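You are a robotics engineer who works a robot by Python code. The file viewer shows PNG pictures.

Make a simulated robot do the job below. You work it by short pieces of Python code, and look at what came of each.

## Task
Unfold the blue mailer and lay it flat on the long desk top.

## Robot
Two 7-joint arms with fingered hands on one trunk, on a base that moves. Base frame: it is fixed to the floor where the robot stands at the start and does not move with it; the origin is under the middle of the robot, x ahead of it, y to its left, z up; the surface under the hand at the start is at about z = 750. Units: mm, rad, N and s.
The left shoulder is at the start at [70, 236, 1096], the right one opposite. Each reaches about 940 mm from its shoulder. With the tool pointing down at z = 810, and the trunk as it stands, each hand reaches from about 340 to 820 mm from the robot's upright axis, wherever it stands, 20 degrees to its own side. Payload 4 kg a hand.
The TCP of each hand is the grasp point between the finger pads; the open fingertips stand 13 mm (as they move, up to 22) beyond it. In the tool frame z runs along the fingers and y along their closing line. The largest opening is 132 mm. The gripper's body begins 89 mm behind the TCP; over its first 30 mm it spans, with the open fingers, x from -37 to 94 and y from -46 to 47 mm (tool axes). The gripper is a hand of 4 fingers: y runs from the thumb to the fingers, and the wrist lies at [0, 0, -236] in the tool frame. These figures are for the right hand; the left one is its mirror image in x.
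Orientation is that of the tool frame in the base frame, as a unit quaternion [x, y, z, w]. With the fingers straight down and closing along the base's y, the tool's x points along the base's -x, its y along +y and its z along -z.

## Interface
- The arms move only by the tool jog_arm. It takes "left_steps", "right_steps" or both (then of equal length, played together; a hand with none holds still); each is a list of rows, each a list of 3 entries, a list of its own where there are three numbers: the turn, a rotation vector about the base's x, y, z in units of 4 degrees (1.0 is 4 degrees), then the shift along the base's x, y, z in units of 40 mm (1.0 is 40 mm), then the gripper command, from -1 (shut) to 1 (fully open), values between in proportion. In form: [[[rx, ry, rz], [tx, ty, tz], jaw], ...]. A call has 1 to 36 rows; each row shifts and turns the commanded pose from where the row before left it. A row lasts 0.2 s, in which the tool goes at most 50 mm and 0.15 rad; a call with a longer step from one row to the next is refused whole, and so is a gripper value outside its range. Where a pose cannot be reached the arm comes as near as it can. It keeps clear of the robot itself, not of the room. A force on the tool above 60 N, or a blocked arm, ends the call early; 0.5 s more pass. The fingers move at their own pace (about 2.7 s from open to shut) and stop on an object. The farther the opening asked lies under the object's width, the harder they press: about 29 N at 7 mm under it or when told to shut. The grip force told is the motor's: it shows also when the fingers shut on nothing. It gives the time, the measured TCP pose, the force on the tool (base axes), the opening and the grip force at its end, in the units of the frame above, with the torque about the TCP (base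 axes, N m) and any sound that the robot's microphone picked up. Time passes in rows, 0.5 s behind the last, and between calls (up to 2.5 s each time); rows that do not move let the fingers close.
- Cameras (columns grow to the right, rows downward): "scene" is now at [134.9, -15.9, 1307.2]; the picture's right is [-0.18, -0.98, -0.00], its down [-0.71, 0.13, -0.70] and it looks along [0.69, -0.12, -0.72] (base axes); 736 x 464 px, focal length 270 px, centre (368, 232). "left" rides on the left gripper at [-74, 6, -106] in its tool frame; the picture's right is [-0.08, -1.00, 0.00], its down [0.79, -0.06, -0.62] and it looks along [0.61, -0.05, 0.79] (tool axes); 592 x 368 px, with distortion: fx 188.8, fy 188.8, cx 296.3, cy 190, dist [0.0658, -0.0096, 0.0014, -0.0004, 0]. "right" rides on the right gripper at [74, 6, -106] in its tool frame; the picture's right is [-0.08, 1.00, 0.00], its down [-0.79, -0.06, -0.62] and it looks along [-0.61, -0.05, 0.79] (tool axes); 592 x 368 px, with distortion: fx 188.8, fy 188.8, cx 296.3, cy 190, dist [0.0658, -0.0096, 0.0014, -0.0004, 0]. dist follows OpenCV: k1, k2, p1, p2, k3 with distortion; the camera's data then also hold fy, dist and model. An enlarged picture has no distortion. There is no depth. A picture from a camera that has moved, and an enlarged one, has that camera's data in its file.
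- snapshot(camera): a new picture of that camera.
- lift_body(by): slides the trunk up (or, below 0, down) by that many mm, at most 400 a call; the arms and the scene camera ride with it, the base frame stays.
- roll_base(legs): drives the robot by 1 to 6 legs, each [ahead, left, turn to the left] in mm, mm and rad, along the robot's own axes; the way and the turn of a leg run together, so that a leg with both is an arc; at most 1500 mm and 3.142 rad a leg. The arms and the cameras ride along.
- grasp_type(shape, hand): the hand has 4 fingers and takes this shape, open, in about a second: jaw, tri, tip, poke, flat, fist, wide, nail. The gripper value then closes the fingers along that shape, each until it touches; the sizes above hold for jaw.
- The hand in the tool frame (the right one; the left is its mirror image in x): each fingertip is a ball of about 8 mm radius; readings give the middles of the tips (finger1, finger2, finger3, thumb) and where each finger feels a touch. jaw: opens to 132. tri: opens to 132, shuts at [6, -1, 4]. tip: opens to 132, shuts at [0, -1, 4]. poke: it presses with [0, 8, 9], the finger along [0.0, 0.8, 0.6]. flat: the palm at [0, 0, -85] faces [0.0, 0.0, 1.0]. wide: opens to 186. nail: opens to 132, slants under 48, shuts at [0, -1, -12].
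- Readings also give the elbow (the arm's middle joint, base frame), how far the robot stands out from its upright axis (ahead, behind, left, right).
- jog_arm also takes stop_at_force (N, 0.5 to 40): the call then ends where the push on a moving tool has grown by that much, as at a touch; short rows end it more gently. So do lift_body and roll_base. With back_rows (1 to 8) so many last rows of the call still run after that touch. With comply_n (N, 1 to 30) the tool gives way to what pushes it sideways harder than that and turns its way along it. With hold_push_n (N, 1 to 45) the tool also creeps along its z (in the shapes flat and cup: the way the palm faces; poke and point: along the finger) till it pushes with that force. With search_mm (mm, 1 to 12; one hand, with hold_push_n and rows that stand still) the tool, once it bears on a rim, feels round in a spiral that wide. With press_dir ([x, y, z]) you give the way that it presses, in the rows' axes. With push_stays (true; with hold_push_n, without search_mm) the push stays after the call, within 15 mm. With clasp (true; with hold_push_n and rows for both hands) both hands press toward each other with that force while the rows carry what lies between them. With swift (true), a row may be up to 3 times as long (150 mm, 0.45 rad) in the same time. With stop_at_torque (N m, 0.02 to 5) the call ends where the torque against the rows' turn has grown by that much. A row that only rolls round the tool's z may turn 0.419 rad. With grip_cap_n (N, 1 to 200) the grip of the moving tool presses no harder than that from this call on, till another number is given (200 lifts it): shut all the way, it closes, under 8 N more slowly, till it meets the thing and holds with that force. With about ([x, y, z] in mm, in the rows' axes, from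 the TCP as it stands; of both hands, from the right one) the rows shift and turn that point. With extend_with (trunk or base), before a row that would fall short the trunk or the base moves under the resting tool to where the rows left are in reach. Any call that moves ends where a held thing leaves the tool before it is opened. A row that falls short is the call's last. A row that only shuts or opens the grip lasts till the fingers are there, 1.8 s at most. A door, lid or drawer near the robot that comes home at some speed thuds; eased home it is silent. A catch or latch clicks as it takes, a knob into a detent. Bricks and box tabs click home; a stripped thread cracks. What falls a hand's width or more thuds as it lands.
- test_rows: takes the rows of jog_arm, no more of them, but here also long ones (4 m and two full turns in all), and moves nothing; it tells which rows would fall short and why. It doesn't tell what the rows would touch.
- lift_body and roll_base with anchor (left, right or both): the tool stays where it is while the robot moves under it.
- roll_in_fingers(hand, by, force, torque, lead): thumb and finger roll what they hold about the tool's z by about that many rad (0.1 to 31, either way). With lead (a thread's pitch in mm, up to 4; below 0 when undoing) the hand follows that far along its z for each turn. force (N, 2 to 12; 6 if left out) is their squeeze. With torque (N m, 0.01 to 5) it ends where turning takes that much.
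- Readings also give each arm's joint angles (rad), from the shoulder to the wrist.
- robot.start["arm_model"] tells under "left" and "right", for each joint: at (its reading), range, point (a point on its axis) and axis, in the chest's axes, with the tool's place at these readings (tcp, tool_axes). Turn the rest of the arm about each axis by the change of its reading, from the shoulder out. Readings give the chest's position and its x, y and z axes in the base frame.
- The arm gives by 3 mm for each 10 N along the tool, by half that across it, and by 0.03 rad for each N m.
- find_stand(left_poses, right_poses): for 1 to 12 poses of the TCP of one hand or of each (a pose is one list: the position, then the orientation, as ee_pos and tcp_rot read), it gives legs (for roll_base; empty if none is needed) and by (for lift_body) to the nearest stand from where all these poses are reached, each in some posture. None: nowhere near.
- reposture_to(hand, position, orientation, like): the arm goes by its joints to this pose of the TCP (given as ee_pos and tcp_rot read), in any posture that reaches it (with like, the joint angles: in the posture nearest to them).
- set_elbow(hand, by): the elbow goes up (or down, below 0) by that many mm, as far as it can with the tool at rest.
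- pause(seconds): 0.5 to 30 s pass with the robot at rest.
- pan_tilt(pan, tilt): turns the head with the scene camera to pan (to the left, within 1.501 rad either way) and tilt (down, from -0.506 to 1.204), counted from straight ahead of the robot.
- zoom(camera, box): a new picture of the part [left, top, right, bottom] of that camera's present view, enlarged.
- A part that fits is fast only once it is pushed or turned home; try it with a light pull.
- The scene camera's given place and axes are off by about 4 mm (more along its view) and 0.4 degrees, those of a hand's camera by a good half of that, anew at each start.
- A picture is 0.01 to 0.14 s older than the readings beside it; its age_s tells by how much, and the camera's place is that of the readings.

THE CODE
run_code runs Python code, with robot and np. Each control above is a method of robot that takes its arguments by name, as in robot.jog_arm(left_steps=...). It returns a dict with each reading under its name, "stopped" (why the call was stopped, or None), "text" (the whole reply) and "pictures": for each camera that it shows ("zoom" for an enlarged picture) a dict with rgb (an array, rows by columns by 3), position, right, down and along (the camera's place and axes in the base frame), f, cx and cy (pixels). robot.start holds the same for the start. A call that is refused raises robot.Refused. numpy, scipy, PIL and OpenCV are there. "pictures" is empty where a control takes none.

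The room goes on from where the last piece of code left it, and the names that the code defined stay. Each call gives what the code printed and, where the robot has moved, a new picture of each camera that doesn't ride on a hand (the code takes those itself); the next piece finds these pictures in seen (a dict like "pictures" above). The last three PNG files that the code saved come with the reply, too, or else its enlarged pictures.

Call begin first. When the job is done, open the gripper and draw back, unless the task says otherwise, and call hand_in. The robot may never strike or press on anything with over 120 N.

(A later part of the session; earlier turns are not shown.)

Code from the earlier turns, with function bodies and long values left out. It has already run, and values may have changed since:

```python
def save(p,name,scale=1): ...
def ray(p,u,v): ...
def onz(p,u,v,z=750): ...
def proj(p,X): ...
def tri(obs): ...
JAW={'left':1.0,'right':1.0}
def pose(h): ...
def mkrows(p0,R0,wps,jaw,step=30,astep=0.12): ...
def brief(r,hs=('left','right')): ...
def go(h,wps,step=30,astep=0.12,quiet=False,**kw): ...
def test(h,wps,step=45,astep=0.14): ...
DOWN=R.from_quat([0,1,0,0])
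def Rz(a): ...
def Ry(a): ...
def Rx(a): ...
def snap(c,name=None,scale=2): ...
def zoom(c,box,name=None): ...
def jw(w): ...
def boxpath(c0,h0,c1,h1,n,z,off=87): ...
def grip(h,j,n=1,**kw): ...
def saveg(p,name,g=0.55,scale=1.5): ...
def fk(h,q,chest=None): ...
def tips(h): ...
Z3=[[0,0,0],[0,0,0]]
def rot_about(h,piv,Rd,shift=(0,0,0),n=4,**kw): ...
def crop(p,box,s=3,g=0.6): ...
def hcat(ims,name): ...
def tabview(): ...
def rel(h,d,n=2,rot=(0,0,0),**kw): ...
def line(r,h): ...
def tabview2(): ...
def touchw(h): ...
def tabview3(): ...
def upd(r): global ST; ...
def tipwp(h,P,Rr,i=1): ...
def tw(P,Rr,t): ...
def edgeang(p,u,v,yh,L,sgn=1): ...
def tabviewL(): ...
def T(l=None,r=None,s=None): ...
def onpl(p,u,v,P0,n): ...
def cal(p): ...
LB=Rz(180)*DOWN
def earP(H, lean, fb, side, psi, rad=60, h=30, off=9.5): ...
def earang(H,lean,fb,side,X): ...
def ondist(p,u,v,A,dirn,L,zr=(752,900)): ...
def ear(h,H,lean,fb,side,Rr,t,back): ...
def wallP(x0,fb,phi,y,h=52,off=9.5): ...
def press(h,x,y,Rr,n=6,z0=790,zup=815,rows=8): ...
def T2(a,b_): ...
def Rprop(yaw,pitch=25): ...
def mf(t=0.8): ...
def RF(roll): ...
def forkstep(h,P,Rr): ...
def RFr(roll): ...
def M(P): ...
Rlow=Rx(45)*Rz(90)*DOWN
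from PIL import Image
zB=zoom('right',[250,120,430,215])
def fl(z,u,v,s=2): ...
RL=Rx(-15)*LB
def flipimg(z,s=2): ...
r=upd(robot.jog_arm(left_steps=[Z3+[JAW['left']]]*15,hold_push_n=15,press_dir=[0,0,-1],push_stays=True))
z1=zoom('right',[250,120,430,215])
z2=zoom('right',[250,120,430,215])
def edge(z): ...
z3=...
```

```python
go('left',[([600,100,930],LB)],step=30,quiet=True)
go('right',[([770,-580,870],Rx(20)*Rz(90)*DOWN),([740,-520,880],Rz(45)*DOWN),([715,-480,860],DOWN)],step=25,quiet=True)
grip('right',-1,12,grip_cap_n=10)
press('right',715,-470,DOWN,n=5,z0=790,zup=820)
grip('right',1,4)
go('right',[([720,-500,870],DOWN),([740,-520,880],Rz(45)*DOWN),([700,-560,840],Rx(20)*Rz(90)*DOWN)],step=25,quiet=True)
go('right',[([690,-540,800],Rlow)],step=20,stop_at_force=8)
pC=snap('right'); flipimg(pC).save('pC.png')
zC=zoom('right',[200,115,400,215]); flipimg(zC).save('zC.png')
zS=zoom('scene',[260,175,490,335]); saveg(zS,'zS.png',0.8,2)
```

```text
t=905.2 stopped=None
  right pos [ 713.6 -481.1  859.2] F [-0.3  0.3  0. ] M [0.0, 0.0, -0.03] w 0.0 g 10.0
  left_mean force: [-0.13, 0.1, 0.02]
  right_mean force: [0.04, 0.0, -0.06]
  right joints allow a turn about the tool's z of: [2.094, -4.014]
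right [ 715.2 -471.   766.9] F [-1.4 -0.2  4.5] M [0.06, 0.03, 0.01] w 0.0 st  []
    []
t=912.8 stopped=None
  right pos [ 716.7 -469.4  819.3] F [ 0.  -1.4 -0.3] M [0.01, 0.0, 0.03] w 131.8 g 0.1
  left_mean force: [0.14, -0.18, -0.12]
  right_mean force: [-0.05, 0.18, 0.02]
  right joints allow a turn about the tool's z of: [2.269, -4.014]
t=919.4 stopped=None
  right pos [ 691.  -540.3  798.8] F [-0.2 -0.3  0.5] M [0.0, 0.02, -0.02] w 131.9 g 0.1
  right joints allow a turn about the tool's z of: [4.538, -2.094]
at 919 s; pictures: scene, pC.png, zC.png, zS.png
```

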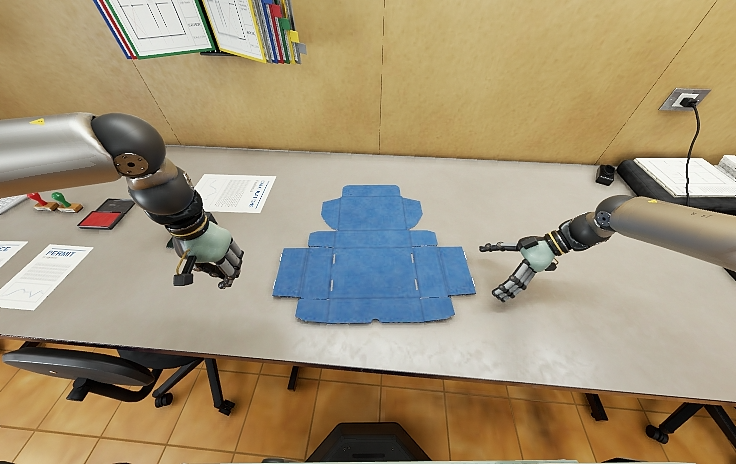

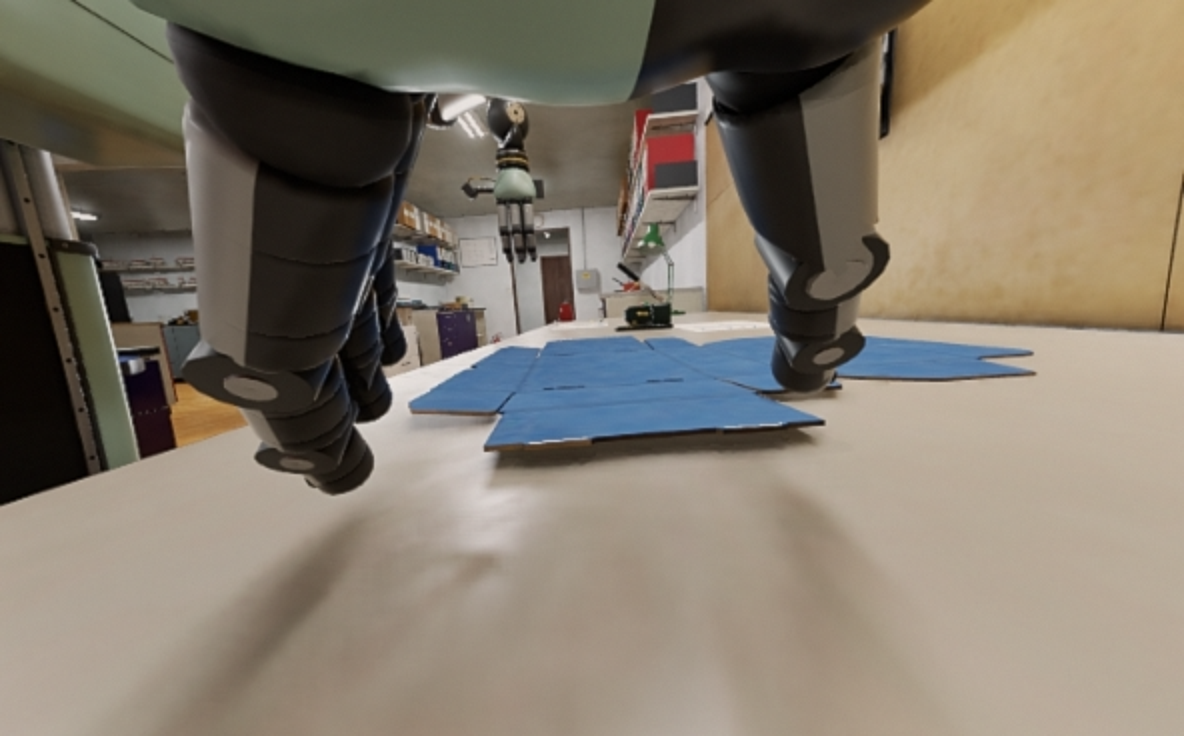

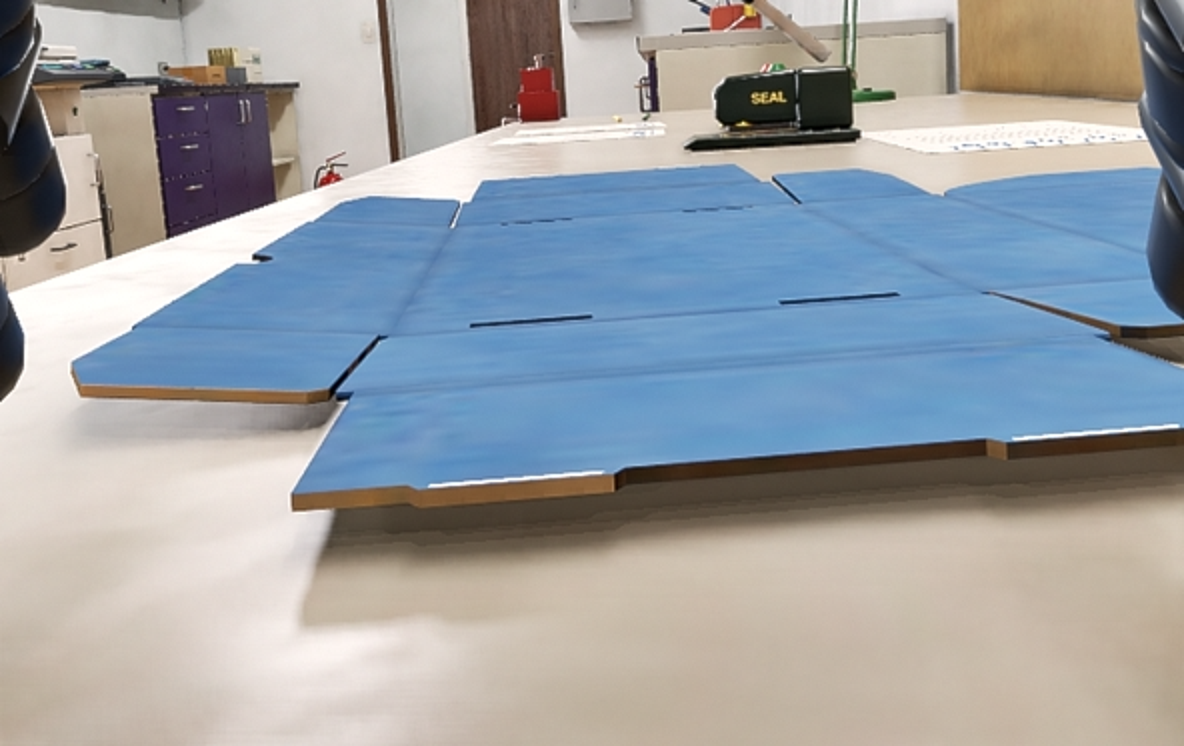

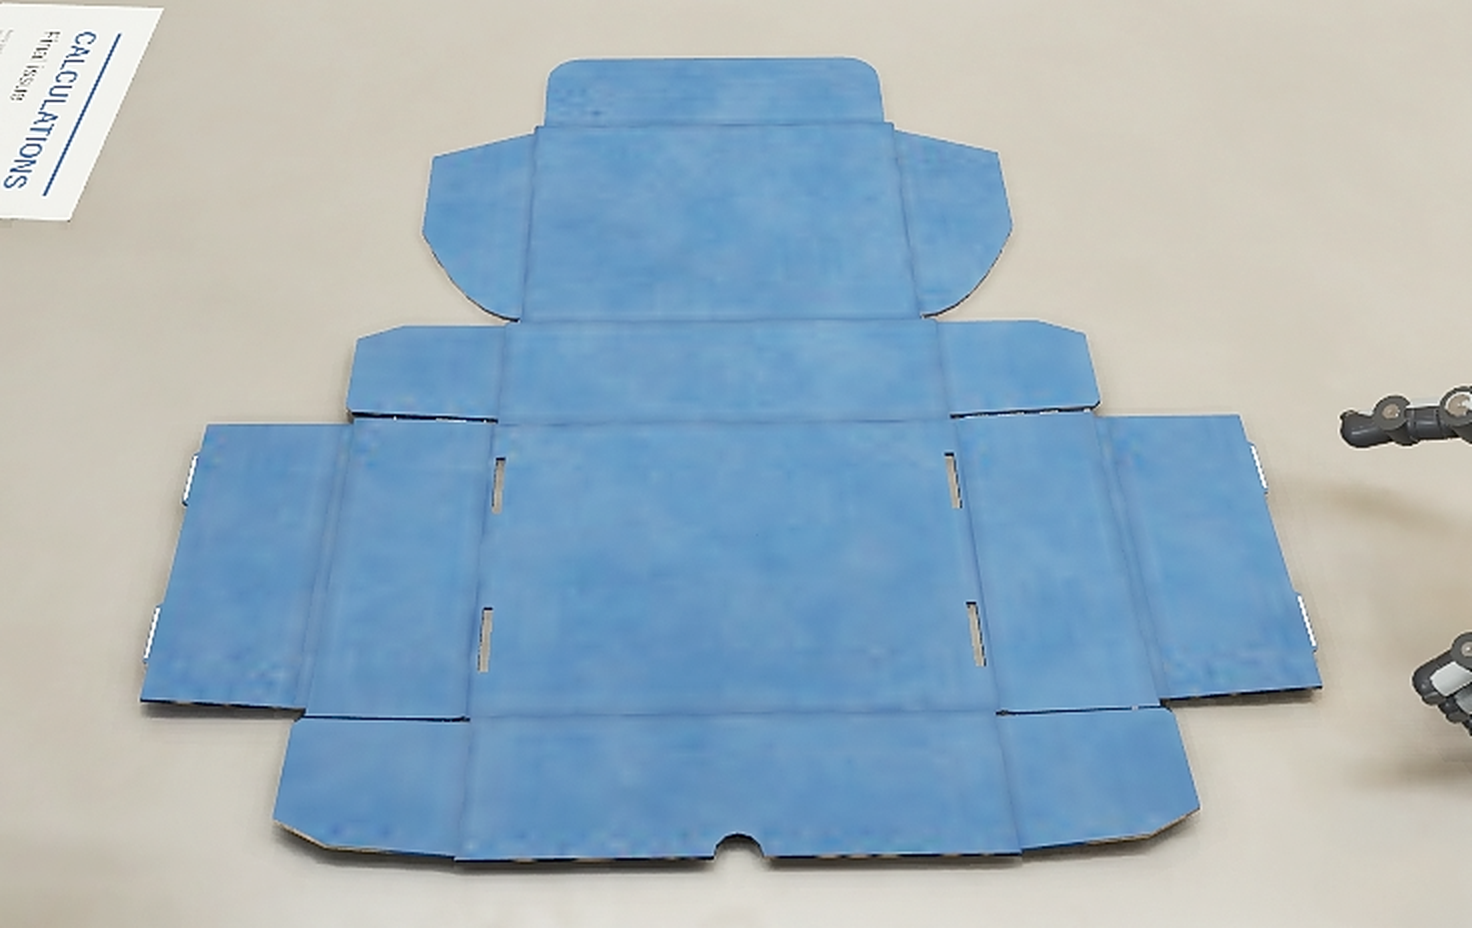

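```python
S=cal(zS)
pts={'R free front':(fl(zC,292,493),(S,1322/2,686/2)),
'R front ear':(fl(zC,77,384),(S,1199/2,809/2)),
'R front wall':(fl(zC,133,326),(S,1022/2,851/2)),
'R floor front':(fl(zC,385,336),(S,1000/2,712/2)),
'R floor back':(fl(zC,985,293),(S,954/2,418/2)),
'L free front':(fl(zC,482,181),(S,141/2,699/2)),
'L free back':(fl(zC,733,164),(S,206/2,425/2)),
'L floor front':(fl(zC,452,228),(S,468/2,719/2)),
'L front ear':(fl(zC,362,197),(S,273/2,818/2)),
}
for k,o in pts.items(): print(k,*tri(list(o)))
go('right',[([680,-560,880],Rx(20)*Rz(90)*DOWN),([620,-570,950],Rz(45)*DOWN),([540,-570,960],DOWN)],step=25)
grip('left',1,6,grip_cap_n=200)
go('left',[([540,160,960],LB)],step=25)
robot.pause(seconds=5)
zS=zoom('scene',[230,150,520,365]); saveg(zS,'zS.png',0.8,1)
saveg(robot.start['pictures']['scene'],'start.png',1.0,1)
```

```text
R free front [ 642.2 -491.1  762.2] [1.4, 1.4]
R front ear [ 580.6 -420.7  765.8] [1.8, 1.8]
R front wall [ 563.4 -341.5  762.7] [1.4, 1.4]
R floor front [ 633.7 -341.7  754.4] [0.7, 0.7]
R floor back [ 809.8 -339.7  752.8] [1.6, 1.6]
L free front [636.6  54.2 764.8] [1.0, 1.0]
L free back [796.8  57.2 764.2] [2.0, 2.0]
L floor front [630.8 -95.5 754.6] [0.1, 0.1]
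L front ear [575.6 -18.1 767.3] [1.8, 1.8]
t=923.6 stopped=None
  right pos [ 540.5 -570.2  960.3] F [ 0.8 -0.2 -0.9] M [0.01, 0.0, -0.02] w 131.9 g 0.0
  right joints allow a turn about the tool's z of: [1.92, -3.84]
t=925.9 stopped=None
  left pos [599.9 101.4 928.8] F [-0.6  0.3 -0.2] M [0.03, 0.05, -0.01] w 131.8 g 0.0
  left_mean force: [0.09, -0.04, -0.11]
  right_mean force: [0.03, 0.06, -0.01]
  left joints allow a turn about the tool's z of: [4.014, -1.92]
t=927.3 stopped=None
  left pos [540.4 158.9 960.1] F [ 0.1  0.2 -0.1] M [-0.03, 0.01, 0.0] w 131.8 g 0.0
  left joints allow a turn about the tool's z of: [3.84, -1.92]
at 932 s; pictures: scene, zS.png, start.png
```

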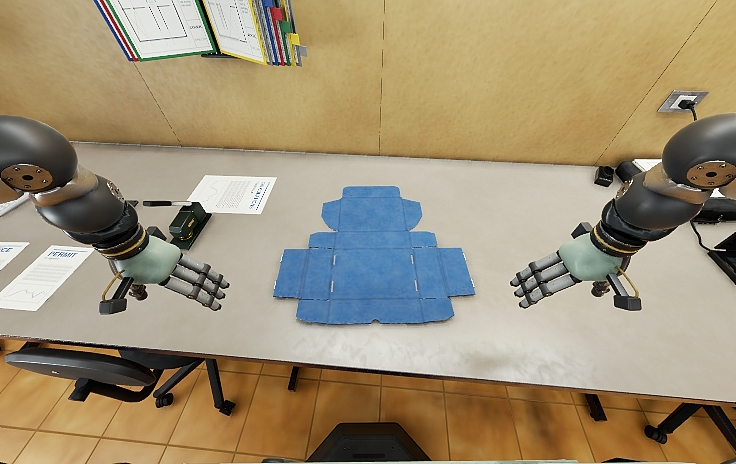

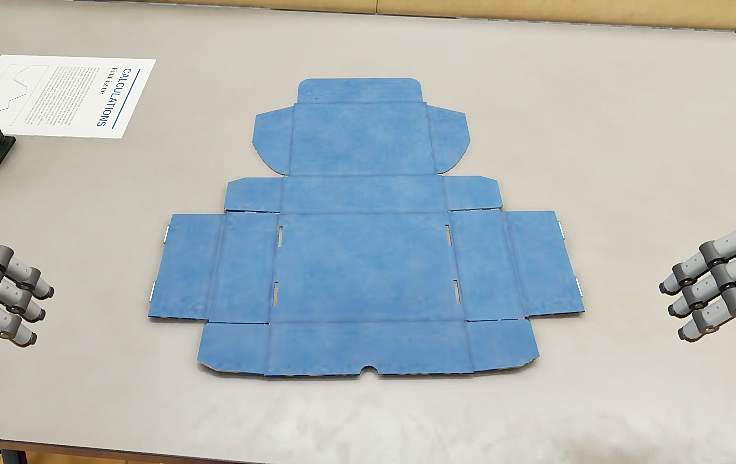

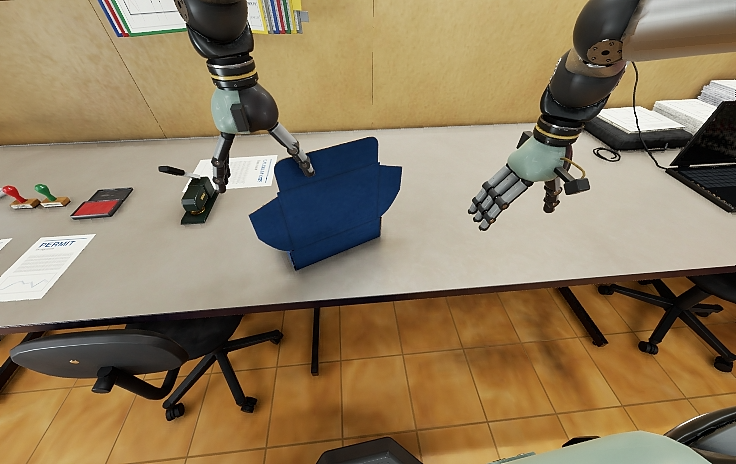

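Request:
hand_in()

```text
Handed in.
```

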